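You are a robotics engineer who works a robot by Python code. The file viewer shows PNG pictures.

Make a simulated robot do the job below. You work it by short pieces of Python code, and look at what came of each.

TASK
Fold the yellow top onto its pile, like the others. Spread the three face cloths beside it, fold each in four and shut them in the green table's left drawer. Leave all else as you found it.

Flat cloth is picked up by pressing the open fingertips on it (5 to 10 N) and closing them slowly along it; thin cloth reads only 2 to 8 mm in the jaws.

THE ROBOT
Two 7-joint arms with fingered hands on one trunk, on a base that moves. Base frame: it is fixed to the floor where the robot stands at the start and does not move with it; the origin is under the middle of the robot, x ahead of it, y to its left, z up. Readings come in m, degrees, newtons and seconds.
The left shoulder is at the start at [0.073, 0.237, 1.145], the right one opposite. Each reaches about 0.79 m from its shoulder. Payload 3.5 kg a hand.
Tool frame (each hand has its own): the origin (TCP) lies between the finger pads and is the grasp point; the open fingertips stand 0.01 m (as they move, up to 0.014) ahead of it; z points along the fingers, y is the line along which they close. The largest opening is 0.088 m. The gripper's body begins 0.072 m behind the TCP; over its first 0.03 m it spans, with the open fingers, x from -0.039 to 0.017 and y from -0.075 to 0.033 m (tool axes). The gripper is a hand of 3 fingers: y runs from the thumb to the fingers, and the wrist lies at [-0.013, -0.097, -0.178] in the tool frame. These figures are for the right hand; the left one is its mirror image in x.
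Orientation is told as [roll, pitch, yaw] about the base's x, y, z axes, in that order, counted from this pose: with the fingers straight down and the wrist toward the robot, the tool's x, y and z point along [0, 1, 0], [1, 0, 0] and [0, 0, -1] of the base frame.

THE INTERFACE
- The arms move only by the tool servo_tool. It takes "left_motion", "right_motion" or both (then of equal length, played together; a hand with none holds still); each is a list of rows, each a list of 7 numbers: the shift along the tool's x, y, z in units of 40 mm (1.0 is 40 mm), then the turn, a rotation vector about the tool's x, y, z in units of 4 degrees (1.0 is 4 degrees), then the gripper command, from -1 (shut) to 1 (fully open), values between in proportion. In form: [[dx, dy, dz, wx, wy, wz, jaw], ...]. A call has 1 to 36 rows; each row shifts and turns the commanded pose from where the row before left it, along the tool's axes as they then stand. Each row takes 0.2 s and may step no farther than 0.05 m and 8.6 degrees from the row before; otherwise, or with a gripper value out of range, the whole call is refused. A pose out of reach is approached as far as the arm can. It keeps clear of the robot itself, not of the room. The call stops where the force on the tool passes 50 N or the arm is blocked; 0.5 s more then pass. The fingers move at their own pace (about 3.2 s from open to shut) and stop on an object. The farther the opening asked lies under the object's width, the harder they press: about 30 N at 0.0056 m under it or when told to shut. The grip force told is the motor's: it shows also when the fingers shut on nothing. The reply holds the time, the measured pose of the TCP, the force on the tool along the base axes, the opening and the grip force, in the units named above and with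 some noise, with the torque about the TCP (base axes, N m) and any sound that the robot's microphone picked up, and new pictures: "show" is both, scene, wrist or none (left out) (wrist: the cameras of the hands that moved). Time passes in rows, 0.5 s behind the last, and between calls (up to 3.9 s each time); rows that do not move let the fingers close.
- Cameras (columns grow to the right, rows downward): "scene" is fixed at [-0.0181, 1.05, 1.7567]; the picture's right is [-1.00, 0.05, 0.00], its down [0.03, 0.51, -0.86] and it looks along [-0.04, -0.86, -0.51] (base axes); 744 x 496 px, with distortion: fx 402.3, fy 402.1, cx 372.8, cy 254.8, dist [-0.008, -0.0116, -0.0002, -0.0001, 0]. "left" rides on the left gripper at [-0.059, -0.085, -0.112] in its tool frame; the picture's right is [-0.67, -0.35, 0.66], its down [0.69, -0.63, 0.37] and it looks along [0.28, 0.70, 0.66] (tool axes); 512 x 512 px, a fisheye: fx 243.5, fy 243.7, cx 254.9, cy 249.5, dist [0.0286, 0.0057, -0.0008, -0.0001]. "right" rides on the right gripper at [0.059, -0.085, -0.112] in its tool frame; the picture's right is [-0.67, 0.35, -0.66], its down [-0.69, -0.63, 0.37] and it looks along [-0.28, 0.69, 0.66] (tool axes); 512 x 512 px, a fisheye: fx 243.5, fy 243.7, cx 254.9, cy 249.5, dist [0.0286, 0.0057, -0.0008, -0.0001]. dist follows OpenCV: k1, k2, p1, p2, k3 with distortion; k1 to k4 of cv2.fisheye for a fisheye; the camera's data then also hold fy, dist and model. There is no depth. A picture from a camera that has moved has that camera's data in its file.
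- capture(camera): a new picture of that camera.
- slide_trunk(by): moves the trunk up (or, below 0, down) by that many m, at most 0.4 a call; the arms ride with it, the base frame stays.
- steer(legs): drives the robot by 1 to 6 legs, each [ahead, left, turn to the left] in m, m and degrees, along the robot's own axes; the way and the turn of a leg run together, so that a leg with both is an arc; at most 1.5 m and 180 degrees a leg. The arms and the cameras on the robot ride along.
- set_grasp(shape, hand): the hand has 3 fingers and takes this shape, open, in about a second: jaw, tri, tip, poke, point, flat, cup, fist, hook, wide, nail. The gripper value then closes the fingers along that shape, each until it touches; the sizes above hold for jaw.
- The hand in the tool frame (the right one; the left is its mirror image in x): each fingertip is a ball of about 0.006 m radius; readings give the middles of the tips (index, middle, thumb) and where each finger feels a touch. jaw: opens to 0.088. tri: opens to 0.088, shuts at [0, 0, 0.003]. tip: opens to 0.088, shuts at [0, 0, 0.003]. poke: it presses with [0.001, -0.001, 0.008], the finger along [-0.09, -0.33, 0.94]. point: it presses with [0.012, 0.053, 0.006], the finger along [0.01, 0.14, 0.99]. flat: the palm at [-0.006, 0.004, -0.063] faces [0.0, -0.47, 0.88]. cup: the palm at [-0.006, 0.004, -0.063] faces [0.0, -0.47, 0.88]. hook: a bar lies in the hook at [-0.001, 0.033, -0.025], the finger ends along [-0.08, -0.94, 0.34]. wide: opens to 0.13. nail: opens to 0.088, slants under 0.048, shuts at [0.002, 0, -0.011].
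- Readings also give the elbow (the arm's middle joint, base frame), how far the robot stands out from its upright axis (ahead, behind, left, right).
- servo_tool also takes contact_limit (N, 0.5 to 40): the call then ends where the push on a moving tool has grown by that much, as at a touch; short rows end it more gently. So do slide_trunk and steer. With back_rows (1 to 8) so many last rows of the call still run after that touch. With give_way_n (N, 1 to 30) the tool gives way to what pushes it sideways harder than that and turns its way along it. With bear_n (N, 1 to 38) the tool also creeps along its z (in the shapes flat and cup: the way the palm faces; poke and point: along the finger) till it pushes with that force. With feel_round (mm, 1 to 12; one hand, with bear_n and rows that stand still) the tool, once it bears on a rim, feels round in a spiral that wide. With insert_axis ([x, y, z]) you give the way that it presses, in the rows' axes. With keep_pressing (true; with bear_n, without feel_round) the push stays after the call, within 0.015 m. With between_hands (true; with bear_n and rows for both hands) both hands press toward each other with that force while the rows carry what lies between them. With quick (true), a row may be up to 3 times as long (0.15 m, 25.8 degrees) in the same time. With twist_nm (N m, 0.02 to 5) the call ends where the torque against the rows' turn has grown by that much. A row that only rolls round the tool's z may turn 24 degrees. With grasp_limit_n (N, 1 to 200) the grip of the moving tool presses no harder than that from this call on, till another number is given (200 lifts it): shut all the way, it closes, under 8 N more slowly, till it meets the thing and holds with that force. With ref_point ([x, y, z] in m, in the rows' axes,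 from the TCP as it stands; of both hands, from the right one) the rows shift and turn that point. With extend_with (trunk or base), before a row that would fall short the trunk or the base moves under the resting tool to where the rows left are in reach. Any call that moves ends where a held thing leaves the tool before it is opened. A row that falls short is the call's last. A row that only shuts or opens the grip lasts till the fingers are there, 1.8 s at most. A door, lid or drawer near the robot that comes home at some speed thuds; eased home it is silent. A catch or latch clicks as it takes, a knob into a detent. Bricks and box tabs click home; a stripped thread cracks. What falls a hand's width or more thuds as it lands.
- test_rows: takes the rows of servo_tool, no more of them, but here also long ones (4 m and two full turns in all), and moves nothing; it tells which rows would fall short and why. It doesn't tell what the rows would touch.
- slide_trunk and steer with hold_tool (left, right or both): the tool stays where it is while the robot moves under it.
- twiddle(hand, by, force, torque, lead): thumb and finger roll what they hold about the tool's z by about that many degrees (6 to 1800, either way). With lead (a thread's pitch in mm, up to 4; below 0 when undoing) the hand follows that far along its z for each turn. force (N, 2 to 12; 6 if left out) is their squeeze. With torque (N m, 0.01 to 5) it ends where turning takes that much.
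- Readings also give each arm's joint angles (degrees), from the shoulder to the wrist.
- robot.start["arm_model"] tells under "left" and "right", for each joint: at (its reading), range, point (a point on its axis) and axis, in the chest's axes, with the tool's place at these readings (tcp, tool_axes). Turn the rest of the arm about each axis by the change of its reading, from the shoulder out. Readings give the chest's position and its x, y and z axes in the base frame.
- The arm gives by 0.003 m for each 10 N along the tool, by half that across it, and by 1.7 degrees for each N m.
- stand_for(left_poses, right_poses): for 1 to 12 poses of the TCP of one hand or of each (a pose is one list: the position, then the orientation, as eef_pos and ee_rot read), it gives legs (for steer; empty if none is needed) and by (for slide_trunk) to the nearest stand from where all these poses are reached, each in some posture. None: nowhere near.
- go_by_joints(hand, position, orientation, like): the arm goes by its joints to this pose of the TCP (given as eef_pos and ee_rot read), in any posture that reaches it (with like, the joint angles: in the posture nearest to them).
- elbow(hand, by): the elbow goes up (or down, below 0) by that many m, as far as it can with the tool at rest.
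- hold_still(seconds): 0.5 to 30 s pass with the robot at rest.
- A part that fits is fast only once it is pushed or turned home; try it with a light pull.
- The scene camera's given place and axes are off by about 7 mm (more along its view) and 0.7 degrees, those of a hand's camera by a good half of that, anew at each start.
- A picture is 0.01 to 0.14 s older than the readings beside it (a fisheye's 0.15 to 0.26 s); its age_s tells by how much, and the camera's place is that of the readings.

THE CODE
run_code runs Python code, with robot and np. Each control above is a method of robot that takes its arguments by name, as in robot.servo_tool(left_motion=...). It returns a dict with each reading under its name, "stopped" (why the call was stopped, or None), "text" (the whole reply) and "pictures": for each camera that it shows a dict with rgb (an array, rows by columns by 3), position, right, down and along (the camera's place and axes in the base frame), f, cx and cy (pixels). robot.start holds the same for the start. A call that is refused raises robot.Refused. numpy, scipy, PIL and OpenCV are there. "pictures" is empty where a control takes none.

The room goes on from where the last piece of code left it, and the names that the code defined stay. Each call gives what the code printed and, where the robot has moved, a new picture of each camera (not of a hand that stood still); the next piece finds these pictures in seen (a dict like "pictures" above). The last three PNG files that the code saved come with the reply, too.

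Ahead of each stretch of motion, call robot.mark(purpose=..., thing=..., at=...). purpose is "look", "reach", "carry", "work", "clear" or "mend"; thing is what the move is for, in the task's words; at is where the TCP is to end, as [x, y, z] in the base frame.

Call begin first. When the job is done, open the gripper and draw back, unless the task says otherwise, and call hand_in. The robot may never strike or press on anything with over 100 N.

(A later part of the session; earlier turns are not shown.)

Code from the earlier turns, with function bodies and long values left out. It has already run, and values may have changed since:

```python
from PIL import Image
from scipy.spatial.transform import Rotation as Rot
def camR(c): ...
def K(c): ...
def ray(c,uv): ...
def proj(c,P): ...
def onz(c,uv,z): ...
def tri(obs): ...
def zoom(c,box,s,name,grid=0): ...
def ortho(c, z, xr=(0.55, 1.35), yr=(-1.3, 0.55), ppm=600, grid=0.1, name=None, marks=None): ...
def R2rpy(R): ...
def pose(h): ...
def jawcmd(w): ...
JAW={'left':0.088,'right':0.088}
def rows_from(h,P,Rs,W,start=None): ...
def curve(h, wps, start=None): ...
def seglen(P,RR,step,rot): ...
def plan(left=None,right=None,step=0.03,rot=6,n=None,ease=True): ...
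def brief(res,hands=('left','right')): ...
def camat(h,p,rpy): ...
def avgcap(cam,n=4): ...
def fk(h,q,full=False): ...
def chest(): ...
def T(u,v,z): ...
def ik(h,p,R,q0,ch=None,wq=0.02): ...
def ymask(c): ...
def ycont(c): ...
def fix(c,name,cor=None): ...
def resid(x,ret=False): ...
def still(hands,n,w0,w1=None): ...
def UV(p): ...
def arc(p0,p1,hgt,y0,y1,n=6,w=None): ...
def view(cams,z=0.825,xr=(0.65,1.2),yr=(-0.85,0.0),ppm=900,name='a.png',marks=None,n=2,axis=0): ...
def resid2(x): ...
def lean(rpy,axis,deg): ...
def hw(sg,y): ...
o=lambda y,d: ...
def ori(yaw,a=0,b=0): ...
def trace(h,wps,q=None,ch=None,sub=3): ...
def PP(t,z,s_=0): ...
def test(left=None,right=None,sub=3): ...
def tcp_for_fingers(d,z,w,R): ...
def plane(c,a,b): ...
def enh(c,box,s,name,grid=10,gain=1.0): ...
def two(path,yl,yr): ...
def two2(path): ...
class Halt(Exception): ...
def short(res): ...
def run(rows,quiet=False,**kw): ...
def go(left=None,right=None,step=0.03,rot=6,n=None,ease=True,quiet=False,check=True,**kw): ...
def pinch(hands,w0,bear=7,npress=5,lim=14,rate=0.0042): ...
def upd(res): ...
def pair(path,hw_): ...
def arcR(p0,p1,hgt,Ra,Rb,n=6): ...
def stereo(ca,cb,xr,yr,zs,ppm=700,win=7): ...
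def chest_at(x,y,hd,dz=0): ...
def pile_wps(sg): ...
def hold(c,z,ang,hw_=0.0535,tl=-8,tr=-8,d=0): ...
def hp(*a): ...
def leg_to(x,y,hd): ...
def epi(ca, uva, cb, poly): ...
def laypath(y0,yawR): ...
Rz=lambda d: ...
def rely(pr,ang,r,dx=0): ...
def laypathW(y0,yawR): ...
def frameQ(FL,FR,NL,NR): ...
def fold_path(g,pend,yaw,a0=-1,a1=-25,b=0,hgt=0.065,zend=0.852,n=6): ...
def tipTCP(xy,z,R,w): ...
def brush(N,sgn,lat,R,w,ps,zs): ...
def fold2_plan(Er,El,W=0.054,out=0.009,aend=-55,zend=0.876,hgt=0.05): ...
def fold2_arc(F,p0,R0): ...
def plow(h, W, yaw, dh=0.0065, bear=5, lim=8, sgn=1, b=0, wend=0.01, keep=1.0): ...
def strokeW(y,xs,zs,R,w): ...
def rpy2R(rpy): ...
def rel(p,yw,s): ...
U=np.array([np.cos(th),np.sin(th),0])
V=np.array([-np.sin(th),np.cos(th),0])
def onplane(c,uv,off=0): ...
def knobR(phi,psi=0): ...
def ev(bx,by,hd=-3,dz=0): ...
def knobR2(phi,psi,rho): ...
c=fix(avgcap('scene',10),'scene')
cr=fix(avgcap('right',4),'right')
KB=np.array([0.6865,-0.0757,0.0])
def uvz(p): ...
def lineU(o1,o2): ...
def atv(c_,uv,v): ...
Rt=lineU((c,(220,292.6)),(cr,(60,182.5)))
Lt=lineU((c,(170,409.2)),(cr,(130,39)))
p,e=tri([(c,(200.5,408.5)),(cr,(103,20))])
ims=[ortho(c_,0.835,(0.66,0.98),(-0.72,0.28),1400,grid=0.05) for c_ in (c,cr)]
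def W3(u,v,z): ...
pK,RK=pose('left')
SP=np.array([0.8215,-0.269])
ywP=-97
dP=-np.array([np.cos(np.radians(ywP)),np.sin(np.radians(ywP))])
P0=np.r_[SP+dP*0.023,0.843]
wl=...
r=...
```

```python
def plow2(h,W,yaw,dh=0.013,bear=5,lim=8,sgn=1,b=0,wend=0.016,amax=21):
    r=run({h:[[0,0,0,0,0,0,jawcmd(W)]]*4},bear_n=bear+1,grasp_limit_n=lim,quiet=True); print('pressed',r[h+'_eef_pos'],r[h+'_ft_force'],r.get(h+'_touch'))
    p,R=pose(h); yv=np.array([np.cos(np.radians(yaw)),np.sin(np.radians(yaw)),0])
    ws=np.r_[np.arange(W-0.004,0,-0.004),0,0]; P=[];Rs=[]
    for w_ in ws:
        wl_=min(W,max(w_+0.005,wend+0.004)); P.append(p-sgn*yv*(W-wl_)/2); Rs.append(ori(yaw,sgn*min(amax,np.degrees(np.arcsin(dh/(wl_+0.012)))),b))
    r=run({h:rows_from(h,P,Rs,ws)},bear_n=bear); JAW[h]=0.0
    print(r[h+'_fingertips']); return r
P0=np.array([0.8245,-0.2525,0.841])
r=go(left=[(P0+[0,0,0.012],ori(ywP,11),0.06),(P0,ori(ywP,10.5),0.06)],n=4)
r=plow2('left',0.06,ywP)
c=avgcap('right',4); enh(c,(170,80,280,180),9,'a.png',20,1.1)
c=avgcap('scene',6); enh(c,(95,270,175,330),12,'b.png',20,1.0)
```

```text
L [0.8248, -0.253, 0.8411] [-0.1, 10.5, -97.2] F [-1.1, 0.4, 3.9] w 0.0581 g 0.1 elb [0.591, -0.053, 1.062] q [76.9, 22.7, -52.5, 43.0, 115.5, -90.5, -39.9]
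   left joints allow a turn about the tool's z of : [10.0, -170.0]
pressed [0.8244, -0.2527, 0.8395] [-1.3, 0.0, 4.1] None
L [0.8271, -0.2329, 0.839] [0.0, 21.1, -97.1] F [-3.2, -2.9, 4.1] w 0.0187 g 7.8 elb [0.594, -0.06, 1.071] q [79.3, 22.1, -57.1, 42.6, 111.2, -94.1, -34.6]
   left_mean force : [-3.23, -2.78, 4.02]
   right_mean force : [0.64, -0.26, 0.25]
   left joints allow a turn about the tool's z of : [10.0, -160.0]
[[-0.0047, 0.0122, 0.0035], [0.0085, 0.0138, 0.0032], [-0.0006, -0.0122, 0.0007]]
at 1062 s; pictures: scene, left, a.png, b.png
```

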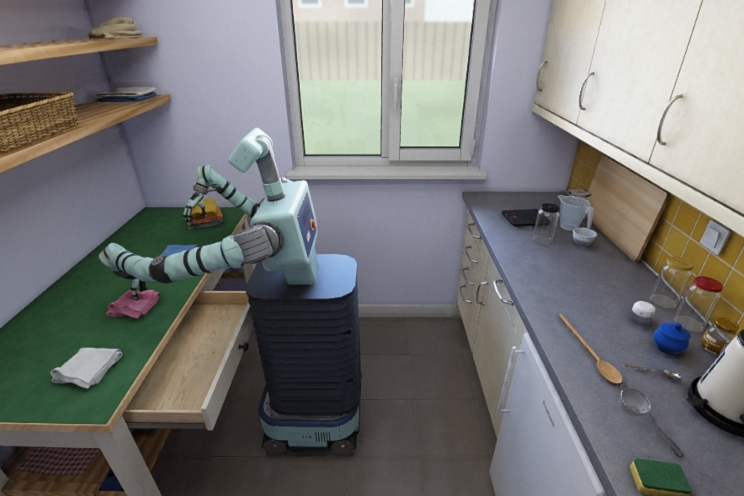

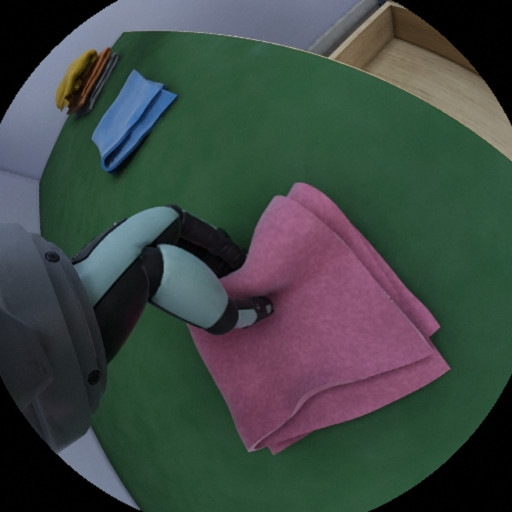

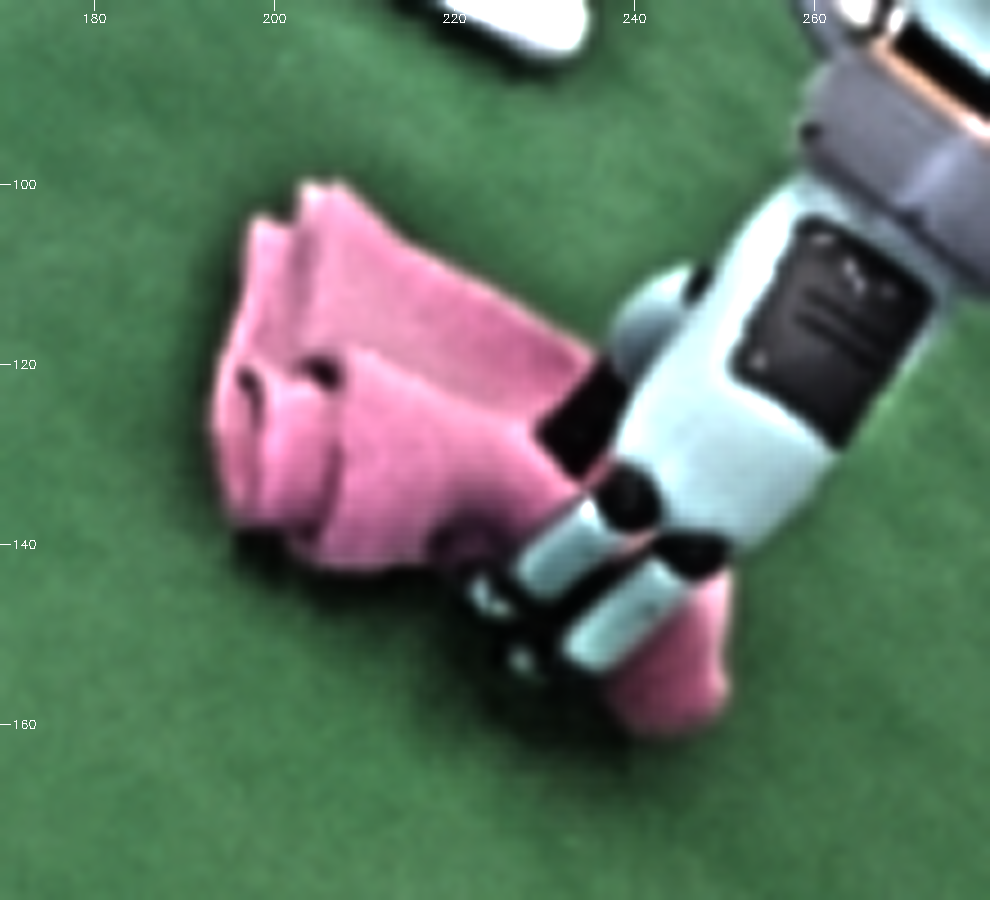

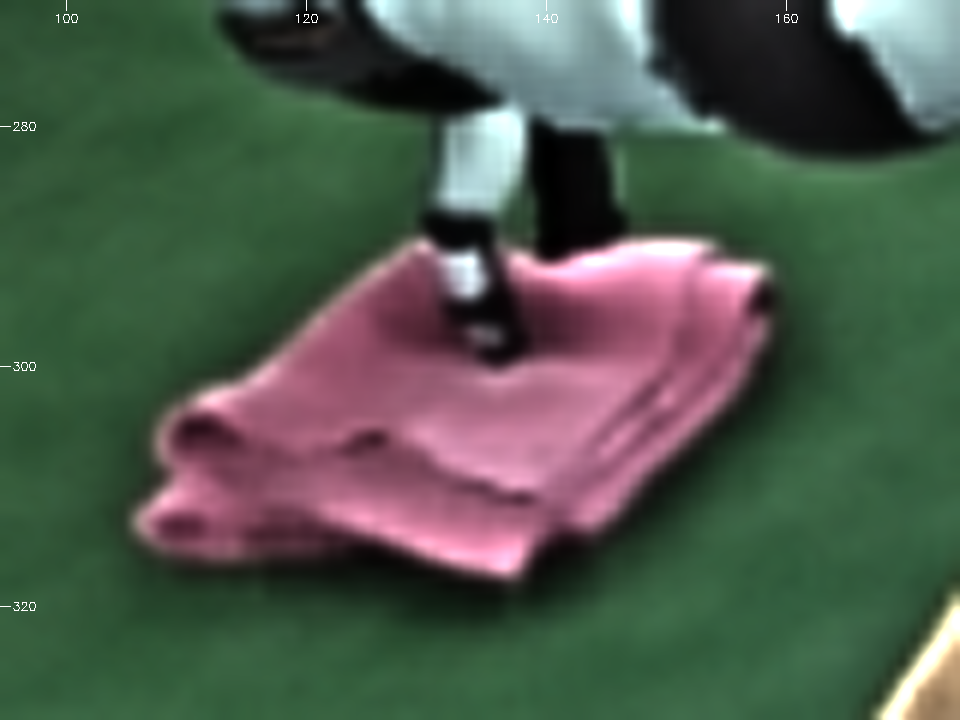

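```python
p,R=pose('left'); d3=np.r_[dP,0]
robot.mark(purpose="carry",thing="folded pink face cloth",at=[float(x) for x in W3(-0.135,-0.03,0.71)])
wl=[(p+[0,0,0.008],R,0),(p+d3*0.012+[0,0,0.045],ori(ywP,20),0),(p+d3*0.042+[-0.002,0,0.088],ori(ywP,16),0),(p+d3*0.075+[-0.015,0,0.13],ori(ywP+1,10),0)]
r=go(left=wl,step=0.015)
c=avgcap('right',4); enh(c,(150,40,290,170),7,'a.png',20,1.1)
c=avgcap('scene',6); enh(c,(85,250,185,335),10,'b.png',20,1.0)
```

```text
L [0.8205, -0.1569, 0.9675] [0.3, 10.2, -95.7] F [-2.7, -0.2, 0.9] w 0.0156 g 8.3 elb [0.585, 0.041, 1.113] q [79.4, 42.6, -47.5, 61.9, 129.9, -106.7, -25.9]
   left joints allow a turn about the tool's z of : [30.0, -190.0]
at 1066 s; pictures: scene, left, a.png, b.png
```

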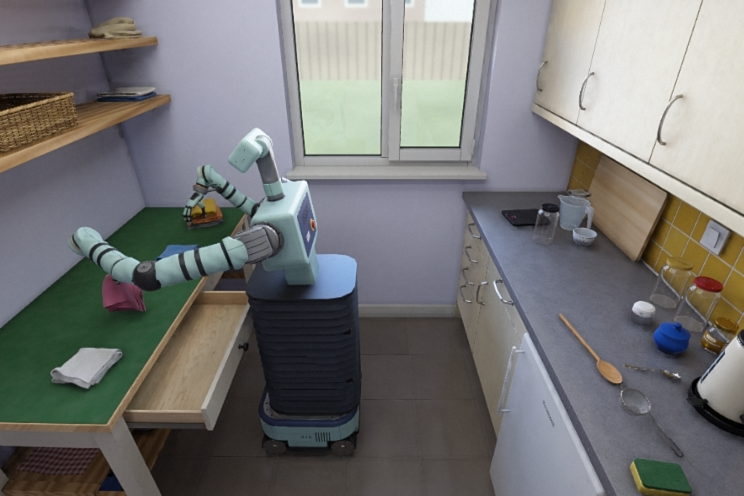

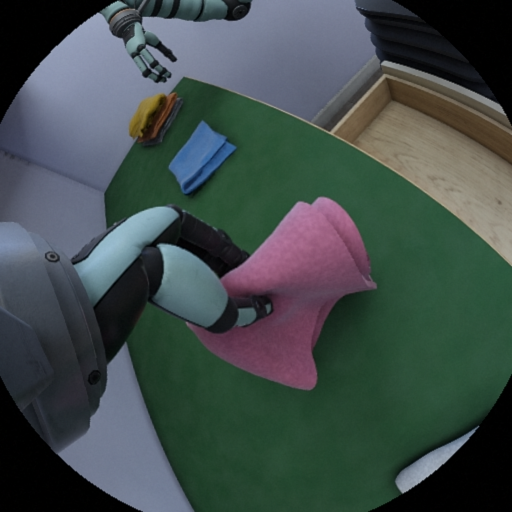

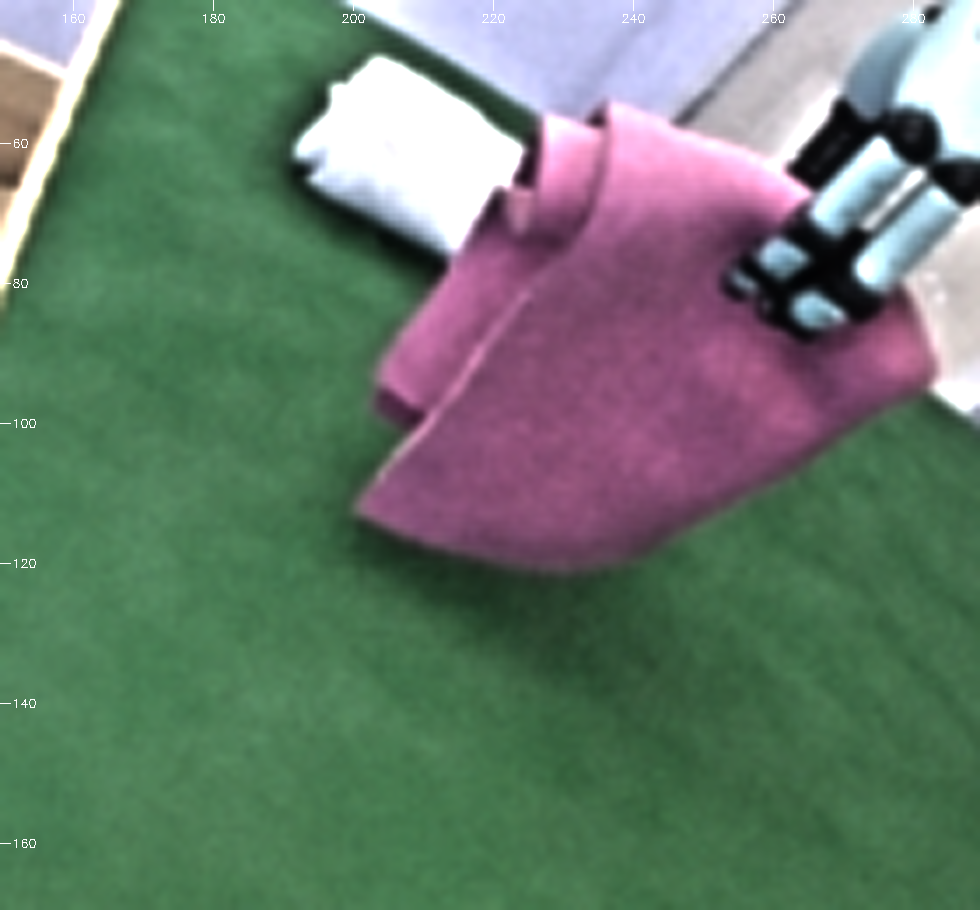

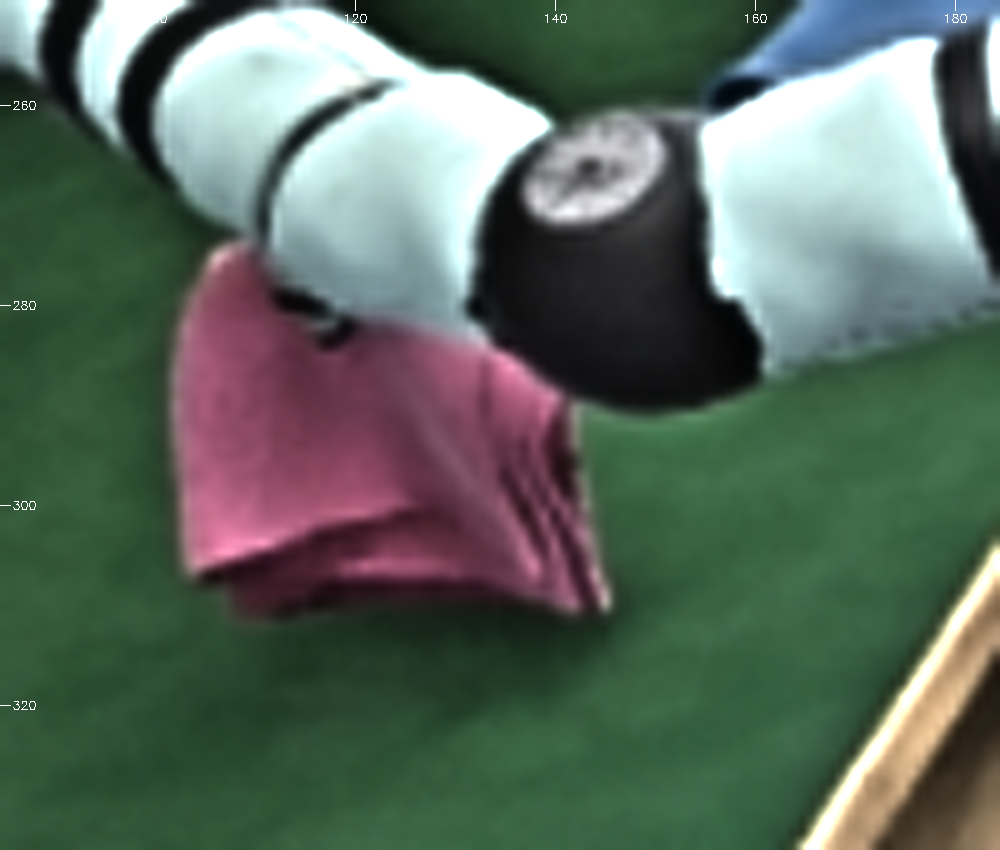

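```python
cs1=fix(avgcap('scene',6),'scene'); cr=fix(avgcap('right',4),'right'); p,R=pose('left')
for a,b in [((145,310.5),(200.5,112.5)),((142,310.5),(203,97)),((141,290),(225,66))]:
    q,e=tri([(cs1,a),(cr,b)]); print((q-p).round(3),e)
def aty(c_,uv,y):
    d=ray(c_,uv)[0]; o=np.array(c_['position']); return o+d*(y-o[1])/d[1]
for uv in [(102,290),(104,307),(110,311),(145,310)]: print(uv,(aty(cs1,uv,p[1]+0.015)-p).round(3))
print((aty(cr,(282,93),p[1])-p).round(3),(aty(cr,(232,121),p[1])-p).round(3))
```

```text
[-0.047 -0.004 -0.141] [0. 0.]
[-0.054  0.024 -0.118] [0.0004 0.0004]
[-0.068  0.015 -0.03 ] [0.0061 0.0061]
(102, 290) [ 0.063  0.015 -0.029]
(104, 307) [ 0.081  0.015 -0.104]
(110, 311) [ 0.066  0.015 -0.123]
(145, 310) [-0.06   0.015 -0.123]
[ 0.071  0.    -0.001] [ 0.031 -0.    -0.127]
at 1066 s; pictures: none, as the robot has not moved
```

```python
def laywps(u,vend,yw,s=1,zend=0.716):
    # s=1: hand travels toward -V while laying; open edge trails at +V
    pts=[(0.165,0.90,8),(0.158,0.858,10),(0.135,0.830,13),(0.095,0.805,17),(0.055,0.770,20),(0.024,0.740,21),(0.0,zend,21)]
    return [(W3(u,vend+s*dv,z),ori(yw,a),0) for dv,z,a in pts]
p,R=pose('left')
wl=[(np.array([0.74,-0.10,0.985]),ori(-94,8),0),(W3(-0.115,0.085,0.975),ori(-93,7),0),(W3(-0.14,0.112,0.94),ori(-93,7),0)]+laywps(-0.14,-0.047,-93)
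t=test(left=wl,sub=4); trace('left',wl)
if t['ok']:
    r=go(left=wl,step=0.019)
    cs=view(['left','right','scene'],z=0.70,xr=(0.42,0.70),yr=(-0.24,0.10),ppm=1500,axis=1)
```

```text
36 rows: ['every row is in reach']
[ 0.74  -0.1    0.985] [  68.   60.  -41.   90.  135. -104.  -17.] err 0.0 elb [0.53 0.13 1.11] wr [ 0.76 -0.03  1.17] cam [ 0.69 -0.03  1.11]
[0.576 0.015 0.975] [ 13.  95.  -2. 121. 146. -86. -34.] err 0.0 elb [0.35 0.24 1.17] wr [0.59 0.09 1.16] cam [0.52 0.09 1.1 ]
[0.553 0.043 0.94 ] [ -5.  87.  13. 122. 141. -91. -36.] err 0.0 elb [0.31 0.25 1.12] wr [0.57 0.12 1.13] cam [0.5  0.12 1.06]
[0.553 0.049 0.9  ] [ -4.  84.   6. 121. 134. -88. -40.] err 0.0 elb [0.31 0.25 1.11] wr [0.57 0.12 1.09] cam [0.5  0.12 1.02]
[0.553 0.042 0.858] [ -0.  82.  -5. 121. 124. -83. -40.] err 0.0 elb [0.32 0.24 1.09] wr [0.57 0.11 1.05] cam [0.5  0.11 0.98]
[0.551 0.02  0.83 ] [  8.  81. -18. 123. 114. -78. -35.] err 0.0 elb [0.34 0.24 1.08] wr [0.57 0.07 1.03] cam [0.5  0.08 0.96]
[ 0.549 -0.02   0.805] [ 20.  77. -34. 127. 102. -77. -22.] err 0.0 elb [0.37 0.23 1.06] wr [0.56 0.02 1.  ] cam [0.49 0.03 0.94]
[ 0.547 -0.06   0.77 ] [ 29.  69. -48. 126.  90. -79. -12.] err 0.0 elb [0.41 0.2  1.03] wr [ 0.56 -0.03  0.97] cam [ 0.49 -0.02  0.9 ]
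[ 0.545 -0.091  0.74 ] [ 34.  62. -56. 122.  83. -78.  -7.] err 0.0 elb [0.43 0.18 1.01] wr [ 0.56 -0.07  0.94] cam [ 0.49 -0.05  0.88]
[ 0.544 -0.115  0.716] [ 35.  57. -61. 119.  79. -76.  -4.] err 0.0 elb [0.44 0.16 0.99] wr [ 0.56 -0.09  0.92] cam [ 0.49 -0.07  0.85]
30 rows: ['every row is in reach']
L [0.5435, -0.1164, 0.7159] [0.0, 20.9, -93.1] F [-2.8, 1.9, 2.2] w 0.0156 g 8.3 elb [0.43, 0.161, 0.98] q [32.8, 56.1, -57.7, 119.2, 78.6, -79.2, -4.7]
   left joints allow a turn about the tool's z of : [250.0, -150.0]
at 1075 s; pictures: scene, left, a.png
```

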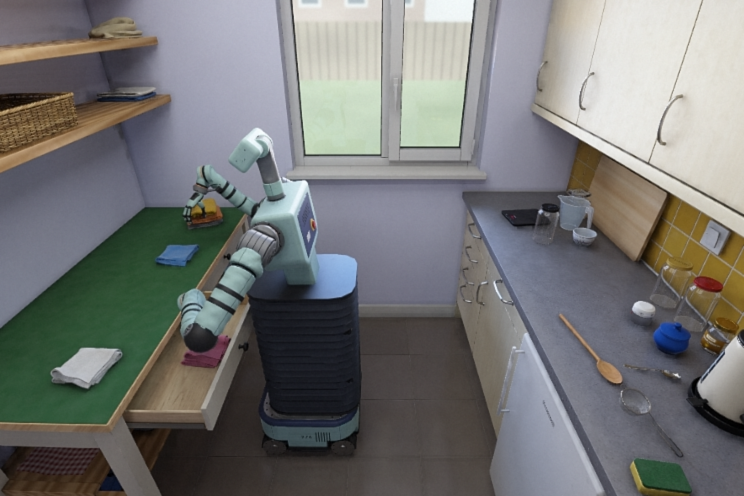

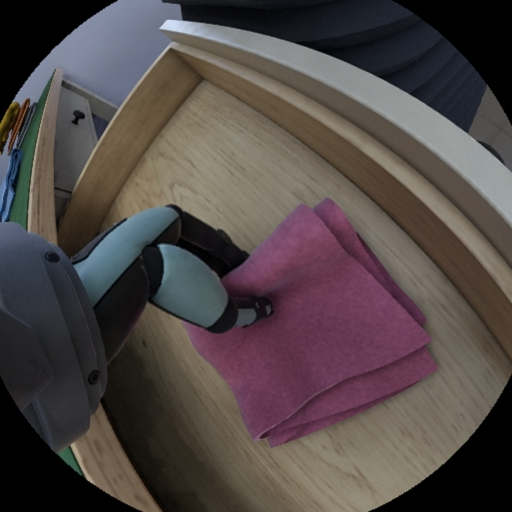

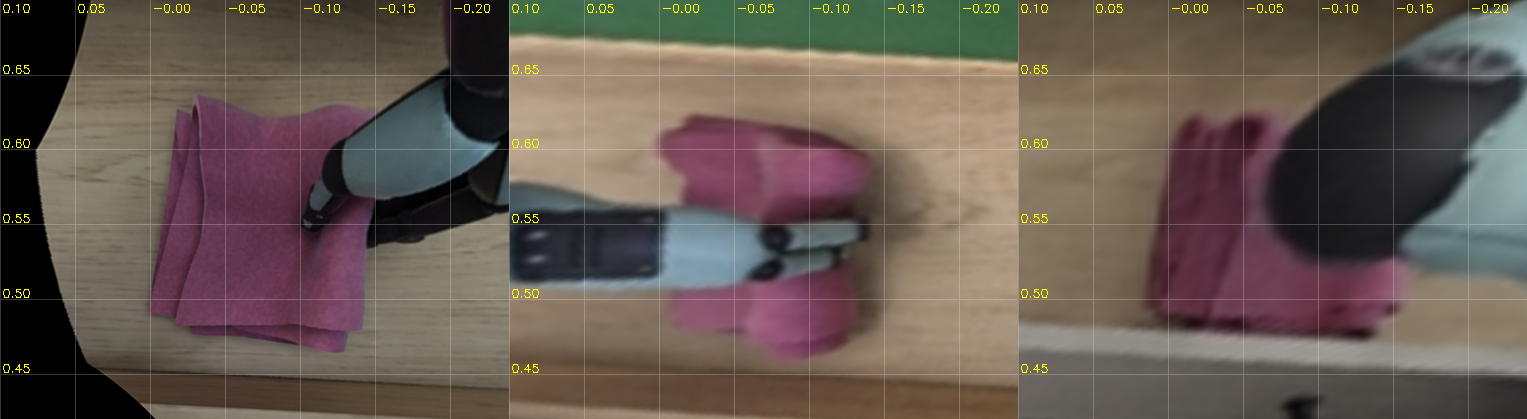

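```python
p,R=pose('left')
relL=[(p-V*0.008+[0,0,-0.002],ori(-93,18),0.034),(p-V*0.018+[0,0,-0.002],ori(-93,13),0.054),(p-V*0.018+[0,0,0.03],ori(-93,10),0.06)]
for ywW,bW in ((-97,0),(-92,0),(-92,5)):
    PW=np.array([0.826,0.067,0.841]); dW=-np.array([np.cos(np.radians(ywW)),np.sin(np.radians(ywW)),0])
    wl=[(np.array([0.555,-0.08,0.83]),ori(-93,8),0.06),(np.array([0.68,0.0,0.905]),ori(-94,8),0.06),(PW+[-0.012,0,0.05],ori(ywW,10.5,bW),0.06),(PW,ori(ywW,10.5,bW),0.06),(PW+dW*0.02,ori(ywW,21,bW),0.02),(PW+dW*0.035+[0,0,0.045],ori(ywW,20,bW),0.02),(PW+dW*0.06+[-0.01,0,0.09],ori(ywW,16,bW),0.02),(PW+dW*0.085+[-0.05,0,0.135],ori(ywW,10,bW),0.02)]
    print(ywW,bW); t=test(left=relL+wl)
for ywB in (88,80):
    PB=np.array([0.802,-0.625,0.841]); dB=np.array([np.cos(np.radians(ywB)),np.sin(np.radians(ywB)),0])
    wr=[(PB+[-0.03,0,0.08],ori(72,-6),0.06),(PB,ori(ywB,-10.5),0.06),(PB+dB*0.02,ori(ywB,-21),0.02),(PB+dB*0.035+[0,0,0.045],ori(ywB,-18),0.02),(PB+dB*0.09+[-0.01,0,0.13],ori(ywB,-5),0.02)]
    print(ywB); t=test(right=wr)
trace('right',wr); print(ori(-92,10,5).round(2))
```

```text
-97 0
33 rows: ['every row is in reach']
-92 0
33 rows: ['every row is in reach']
-92 5
33 rows: ['every row is in reach']
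88
15 rows: ['right hand would fall short: row 6, 7, 9 (row 6: the arm is stretched; short by 0.006 m and 2.0 degrees; another posture of the arm reaches the last pose; with extend_with the robot looks for a place from which the rows are in reach)']
80
15 rows: ['every row is in reach']
[ 0.772 -0.625  0.921] [  52.   47.  -10.   66.  124. -110.  -29.] err 0.0 elb [ 0.47 -0.72  1.02] wr [ 0.75 -0.74  1.09] cam [ 0.69 -0.7   1.02]
[ 0.802 -0.625  0.841] [  63.   33.    4.   27.  108. -116.  -58.] err 0.0 elb [ 0.53 -0.65  1.04] wr [ 0.79 -0.75  1.  ] cam [ 0.73 -0.72  0.94]
[ 0.805 -0.605  0.841] [  69.   31.   29.   11.   92. -117.  -68.] err 0.003 elb [ 0.54 -0.65  1.06] wr [ 0.79 -0.76  0.97] cam [ 0.73 -0.71  0.92]
[ 0.808 -0.591  0.886] [  62.   29.   15.   37.  110. -125.  -46.] err 0.0 elb [ 0.52 -0.64  1.02] wr [ 0.8  -0.74  1.03] cam [ 0.73 -0.69  0.97]
[ 0.808 -0.536  0.971] [  66.   38.  -15.   59.  123. -116.  -24.] err 0.0 elb [ 0.53 -0.67  1.05] wr [ 0.8  -0.65  1.14] cam [ 0.73 -0.62  1.08]
[[ 1.   -0.03  0.09]
 [-0.05 -0.98  0.17]
 [ 0.09 -0.17 -0.98]]
at 1075 s; pictures: scene
```

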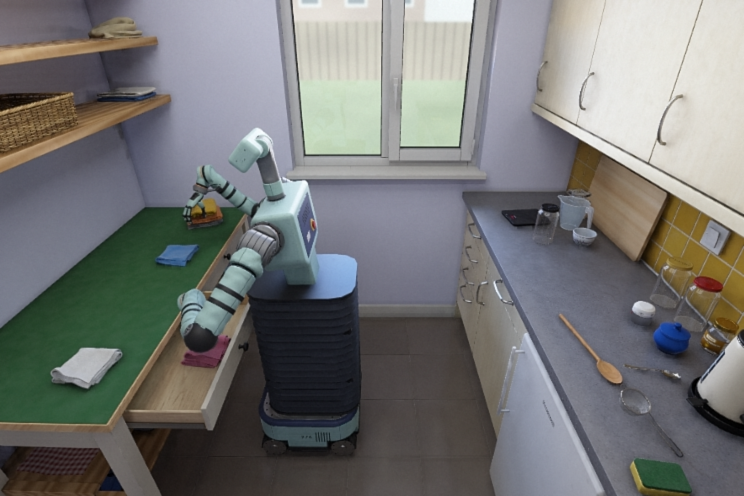

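```python
robot.mark(purpose="clear",thing="folded pink face cloth",at=[float(x) for x in relL[-1][0]])
r=go(left=relL,n=10,quiet=True)
ywW=-96; PW=np.array([0.826,0.064,0.841]); dW=-np.array([np.cos(np.radians(ywW)),np.sin(np.radians(ywW)),0])
robot.mark(purpose="reach",thing="folded white face cloth",at=[float(x) for x in PW])
wl=[(np.array([0.555,-0.085,0.83]),ori(-93,8),0.06),(np.array([0.68,0.0,0.905]),ori(-94,8),0.06),(PW+[-0.02,-0.002,0.052],ori(ywW,10.5),0.06),(PW+[0,0,0.022],ori(ywW,10.5),0.06)]
r=go(left=wl,step=0.032)
cs=view(['left','right'],z=0.838,xr=(0.70,0.96),yr=(-0.03,0.26),ppm=2000,axis=1)
ims=[ortho(c_,0.703,(0.42,0.70),(-0.24,0.10),1500,grid=0.05) for c_ in (cs['left'],cs['right'],fix(avgcap('scene',4),'scene'))]
Image.fromarray(np.concatenate(ims,1)).save('b.png')
```

```text
L [0.8257, 0.0642, 0.8622] [-0.2, 10.1, -96.1] F [-2.7, 1.2, 1.8] w 0.0622 g 0.0 elb [0.558, 0.088, 1.085] q [69.4, 49.3, -44.0, 33.6, 132.1, -110.6, -63.3]
   left joints allow a turn about the tool's z of : [0.0, -220.0]
at 1082 s; pictures: scene, left, a.png, b.png
```

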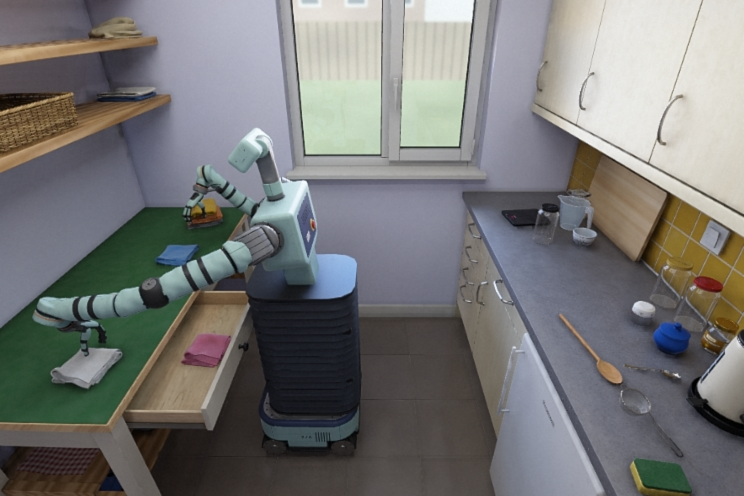

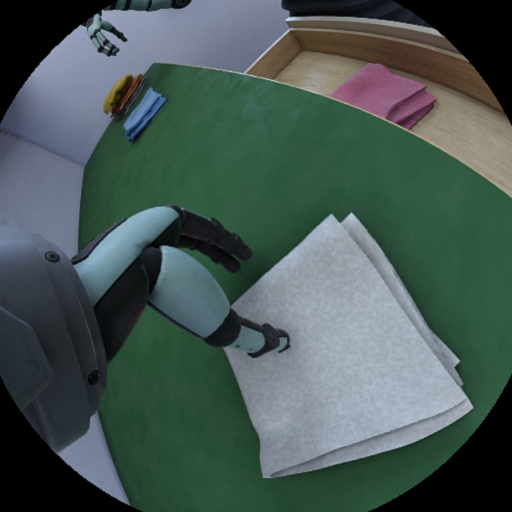

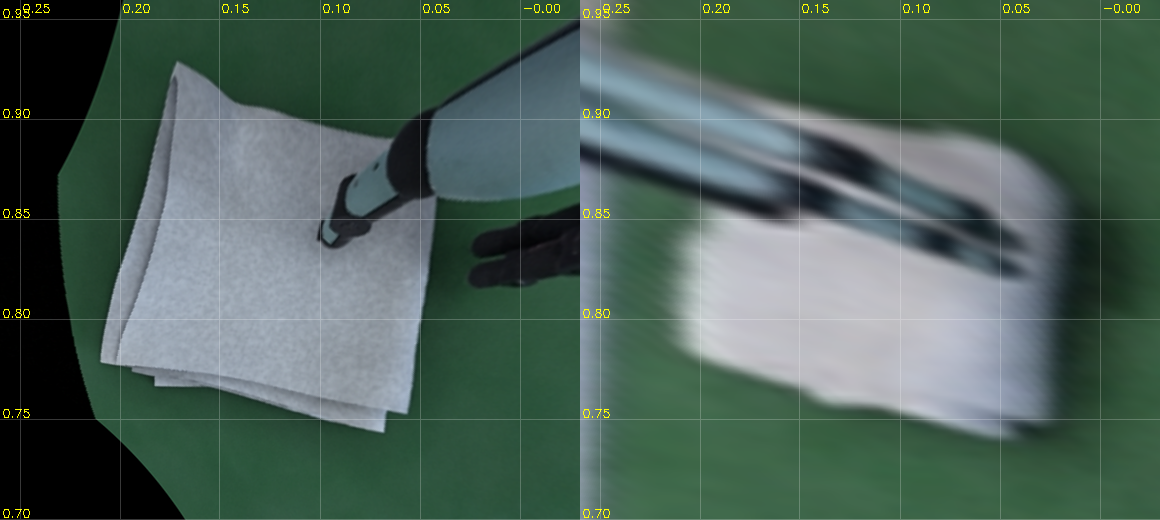

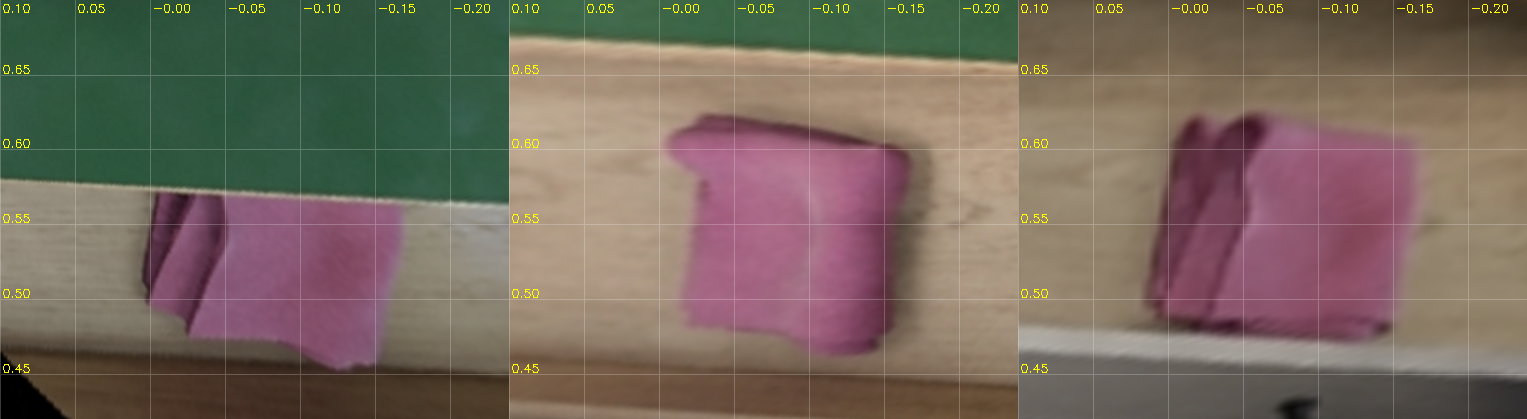

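```python
PW=np.array([0.826,0.0665,0.841])
r=go(left=[(PW+[0,0,0.012],ori(ywW,10.5),0.06),(PW,ori(ywW,10.5),0.06)],n=4,quiet=True)
r=plow2('left',0.06,ywW)
if 0.013<r['left_width']<0.03:
    p,R=pose('left'); d3=dW
    robot.mark(purpose="carry",thing="folded white face cloth",at=[float(x) for x in W3(-0.14,0.15,0.716)])
    wl=[(p+[0,0,0.008],R,0),(p+d3*0.012+[0,0,0.045],ori(ywW,20),0),(p+d3*0.042+[-0.008,0,0.088],ori(ywW,16),0),(p+d3*0.075+[-0.035,0,0.135],ori(ywW+2,10),0)]
    r=go(left=wl,step=0.015)
    c=avgcap('scene',6); enh(c,(25,300,135,400),9,'b.png',20,0.9)
```

```text
pressed [0.8264, 0.067, 0.839] [-2.0, 0.2, 2.7] [[-0.0086, 0.0403, 0.0099], [0.0068, 0.0372, 0.0099], None]
L [0.8282, 0.0862, 0.839] [-0.2, 20.7, -95.7] F [-1.9, -0.5, 4.1] w 0.0218 g 7.7 elb [0.557, 0.088, 1.079] q [68.5, 49.1, -47.7, 35.9, 121.5, -104.2, -63.8]
   left_mean force : [-1.68, -0.59, 3.67]
   right_mean force : [1.66, 0.92, 0.79]
   left joints allow a turn about the tool's z of : [10.0, -210.0]
[[-0.0046, 0.0154, 0.0019], [0.0087, 0.0152, 0.002], [0.0, -0.0109, 0.001]]
L [0.8015, 0.162, 0.9725] [0.2, 10.1, -94.0] F [-0.6, 0.5, 1.7] w 0.0177 g 8.0 elb [0.548, 0.118, 1.145] q [77.2, 59.3, -39.3, 26.2, 141.9, -132.9, -56.6]
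   left joints allow a turn about the tool's z of : [0.0, -190.0]
at 1093 s; pictures: scene, left, b.png
```

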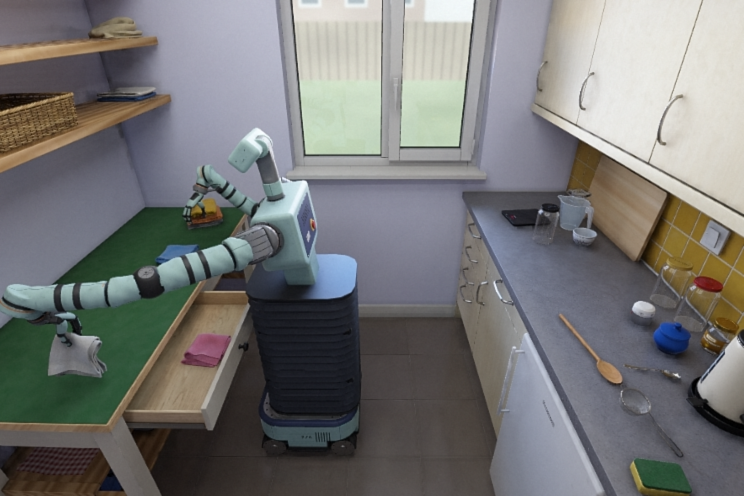

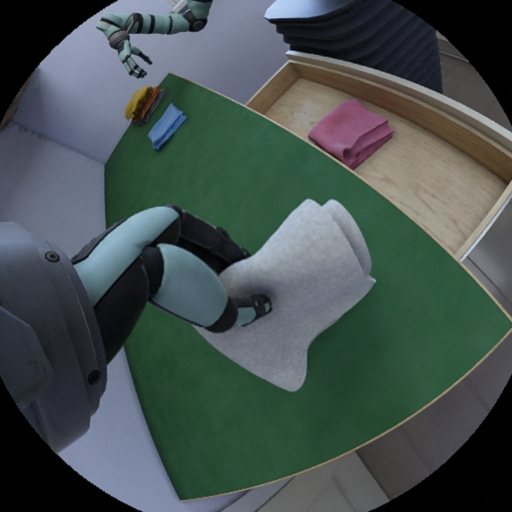

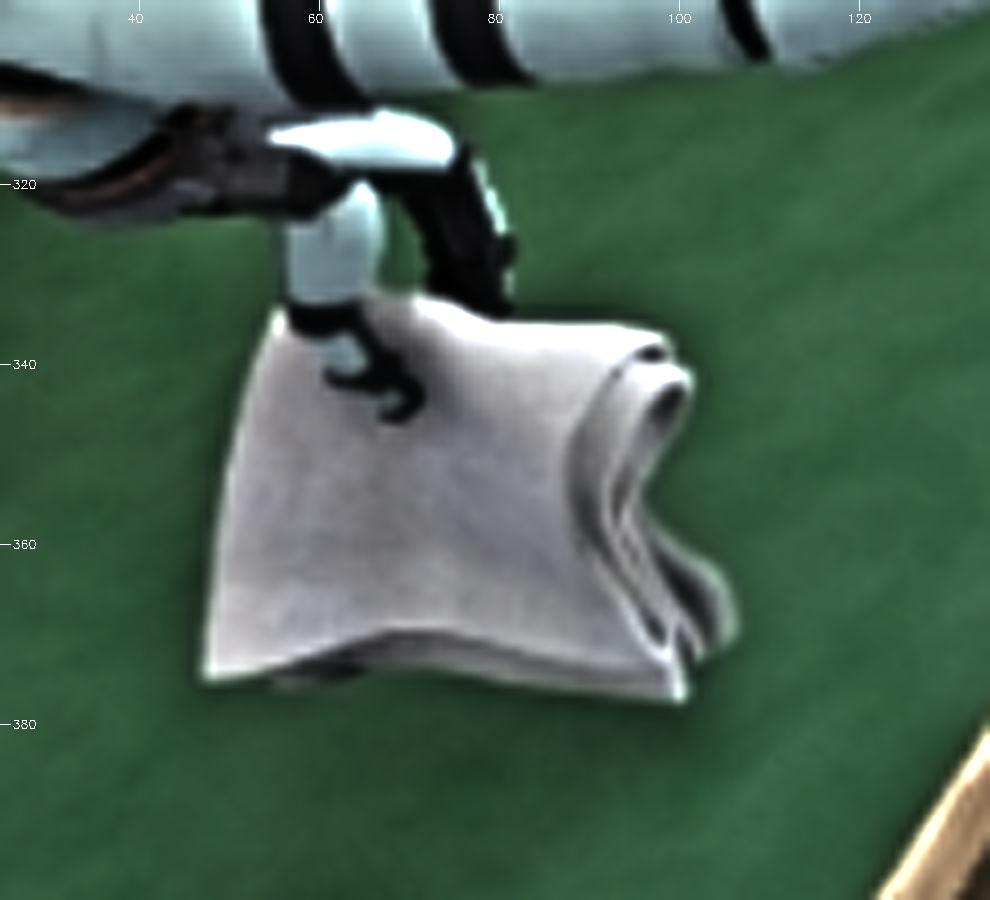

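```python
cs1=fix(avgcap('scene',6),'scene'); cl=fix(avgcap('left',4),'left'); p,R=pose('left')
for a,b in [((47.5,375),(297,391)),((100.3,377.5),(375,281)),((101,342),(335,202))]:
    q,e=tri([(cs1,a),(cl,b)]); print((q-p).round(3),e)
for uv in [(506,182),(459,257)]: print(uv,atv(cl,uv,0.294))
print(uvz(onz(cl,(393,131),0.70)[0]),uvz(onz(cl,(355,169),0.70)[0]))
```

```text
[ 0.053  0.064 -0.065] [0.0017 0.0017]
[-0.058  0.028 -0.117] [0.0016 0.0016]
[-0.079 -0.004 -0.009] [0.0003 0.0003]
(506, 182) [-0.2113  0.294   0.7359]
(459, 257) [-0.1942  0.294   0.2986]
[-0.1936  0.0648  0.7   ] [-0.0795  0.0601  0.7   ]
at 1093 s; pictures: none, as the robot has not moved
```

```python
pts=[(-0.04,0.25,0.985,7),(-0.122,0.254,0.972,5),(-0.136,0.255,0.93,5),(-0.136,0.256,0.875,6),(-0.136,0.249,0.838,10),(-0.136,0.212,0.808,16),(-0.136,0.175,0.772,20),(-0.136,0.145,0.74,21),(-0.136,0.122,0.716,21)]
wl=[(W3(u_,v_,z_),ori(-92,a_),0) for u_,v_,z_,a_ in pts]
t=test(left=wl,sub=4); trace('left',wl)
if t['ok']:
    r=go(left=wl,step=0.018)
    cs=view(['left','scene'],z=0.70,xr=(0.42,0.70),yr=(-0.08,0.28),ppm=1800,axis=1)
```

```text
36 rows: ['every row is in reach']
[0.66  0.176 0.985] [  32.   88.  -15.   79.  158. -118.  -46.] err 0.0 elb [0.39 0.23 1.14] wr [0.68 0.25 1.17] cam [0.6  0.25 1.11]
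[0.578 0.184 0.972] [  -9.   88.   21.   93.  159. -114.  -49.] err 0.0 elb [0.31 0.25 1.14] wr [0.59 0.26 1.16] cam [0.52 0.26 1.09]
[0.564 0.186 0.93 ] [ -12.   83.   21.   95.  152. -111.  -53.] err 0.0 elb [0.29 0.25 1.11] wr [0.58 0.27 1.12] cam [0.51 0.26 1.05]
[0.564 0.187 0.875] [  -8.   78.   13.   94.  143. -107.  -58.] err 0.0 elb [0.29 0.25 1.08] wr [0.58 0.26 1.06] cam [0.51 0.26 1.  ]
[0.564 0.18  0.838] [  -7.   75.    8.   96.  134. -101.  -59.] err 0.0 elb [0.29 0.24 1.06] wr [0.58 0.24 1.03] cam [0.51 0.25 0.96]
[0.562 0.143 0.808] [ -5.  76.  -1. 105. 121. -90. -53.] err 0.0 elb [0.3  0.24 1.06] wr [0.58 0.19 1.01] cam [0.5  0.2  0.94]
[0.56  0.106 0.772] [  1.  76. -15. 110. 108. -81. -47.] err 0.0 elb [0.32 0.24 1.05] wr [0.57 0.14 0.97] cam [0.5  0.15 0.91]
[0.558 0.076 0.74 ] [  7.  73. -26. 111. 100. -76. -42.] err 0.0 elb [0.33 0.23 1.04] wr [0.57 0.1  0.94] cam [0.5  0.12 0.88]
[0.557 0.053 0.716] [ 12.  71. -33. 110.  95. -73. -40.] err 0.0 elb [0.35 0.22 1.03] wr [0.57 0.08 0.92] cam [0.5  0.09 0.85]
L [0.5558, 0.0542, 0.716] [-0.1, 21.3, -91.9] F [-2.1, 2.0, 2.3] w 0.0167 g 7.9 elb [0.32, 0.207, 0.989] q [4.6, 62.3, -20.3, 110.2, 93.7, -85.1, -38.6]
   left joints allow a turn about the tool's z of : [220.0, -130.0]
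at 1101 s; pictures: scene, left, a.png
```

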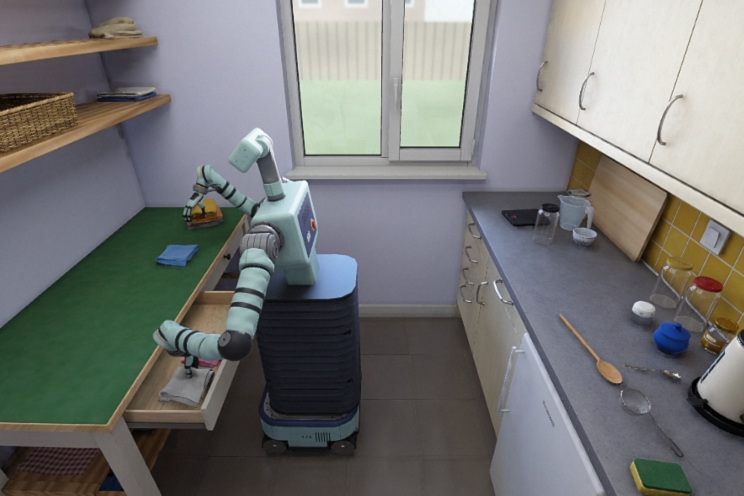

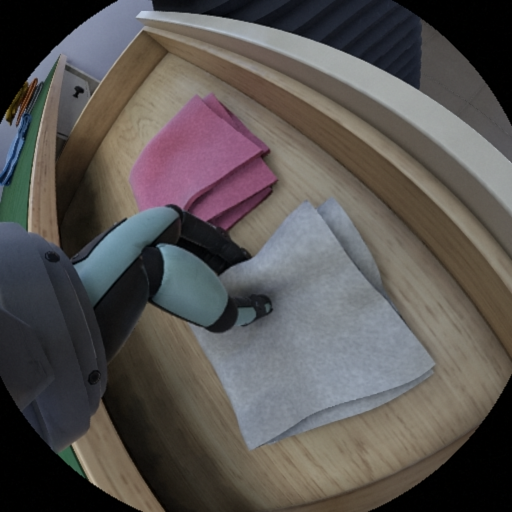

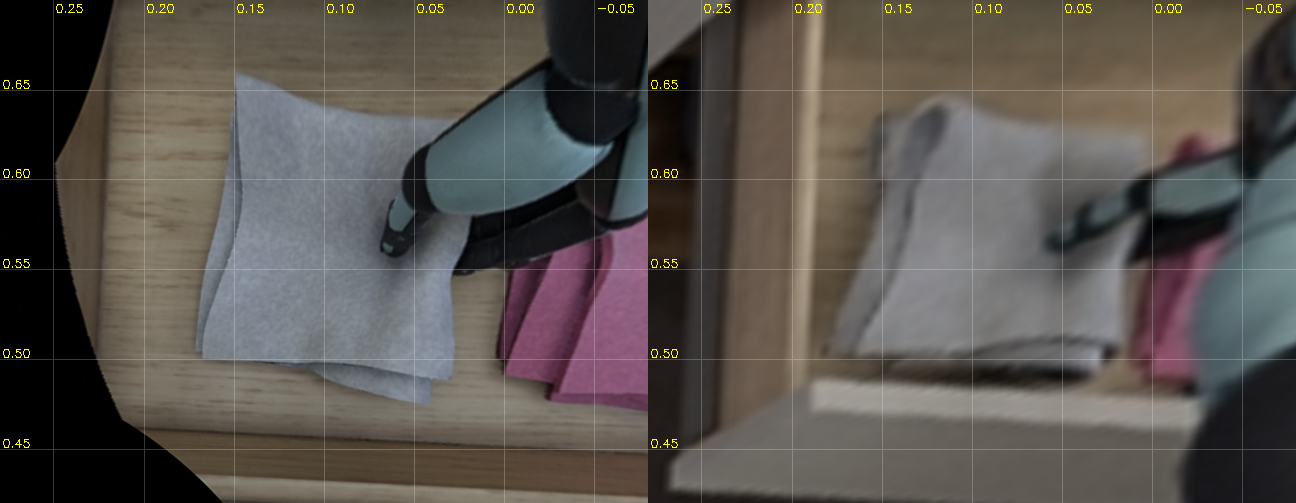

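```python
p,R=pose('left')
relL=[(p-V*0.007+[0,0,-0.002],ori(-92,18),0.034),(p-V*0.013+[0,0,0.001],ori(-92,13),0.052),(p-V*0.013+[0,0,0.035],ori(-92,10),0.054)]
robot.mark(purpose="clear",thing="folded white face cloth",at=[0.52,0.05,0.85])
r=go(left=relL,n=9,quiet=True)
ywB=84; bB=-7; PB=np.array([0.801,-0.625,0.841]); dB=np.array([np.cos(np.radians(ywB)),np.sin(np.radians(ywB)),0])
wl=[(np.array([0.545,0.045,0.80]),ori(-93,4,8),0.054),(np.array([0.53,0.05,0.85]),knobR(66),0.054)]
wr=[(PB+[-0.04,0.004,0.075],ori(73,-7,-4),0.06),(PB+[0,0,0.024],ori(ywB,-10.5,bB),0.06)]
t=test(right=wr+[(PB,ori(ywB,-10.5,bB),0.06),(PB+dB*0.02,ori(ywB,-21,bB),0.02),(PB+dB*0.035+[0,0,0.045],ori(ywB,-18,bB),0.02),(PB+dB*0.09+[-0.01,0,0.13],ori(ywB,-5,bB),0.02)])
if t['ok']:
    robot.mark(purpose="reach",thing="folded blue face cloth",at=[float(x) for x in PB])
    r=go(left=wl,right=wr,step=0.025)
    cs=view(['right','scene'],z=0.838,xr=(0.68,0.94),yr=(-0.73,-0.44),ppm=2000,axis=1)
    c=avgcap('scene',8); enh(c,(145,325,245,420),10,'b.png',20,1.0)
```

```text
18 rows: ['every row is in reach']
L [0.5295, 0.0504, 0.8493] [23.9, -0.1, -93.0] F [-0.8, 0.6, 2.6] w 0.0541 g 0.0 elb [0.192, 0.215, 1.026] q [-28.0, 60.0, 21.6, 127.7, 118.1, -73.9, -70.6]
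R [0.8008, -0.6266, 0.8648] [-6.9, -10.6, 83.9] F [1.2, 0.6, 2.6] w 0.0609 g 0.0 elb [0.5131, -0.641, 1.0] q [58.1, 26.4, 25.3, 45.2, 99.2, -131.1, -49.8]
   left joints allow a turn about the tool's z of : [140.0, -80.0]
   right joints allow a turn about the tool's z of : [230.0, -20.0]
at 1107 s; pictures: scene, right, left, a.png, b.png
```

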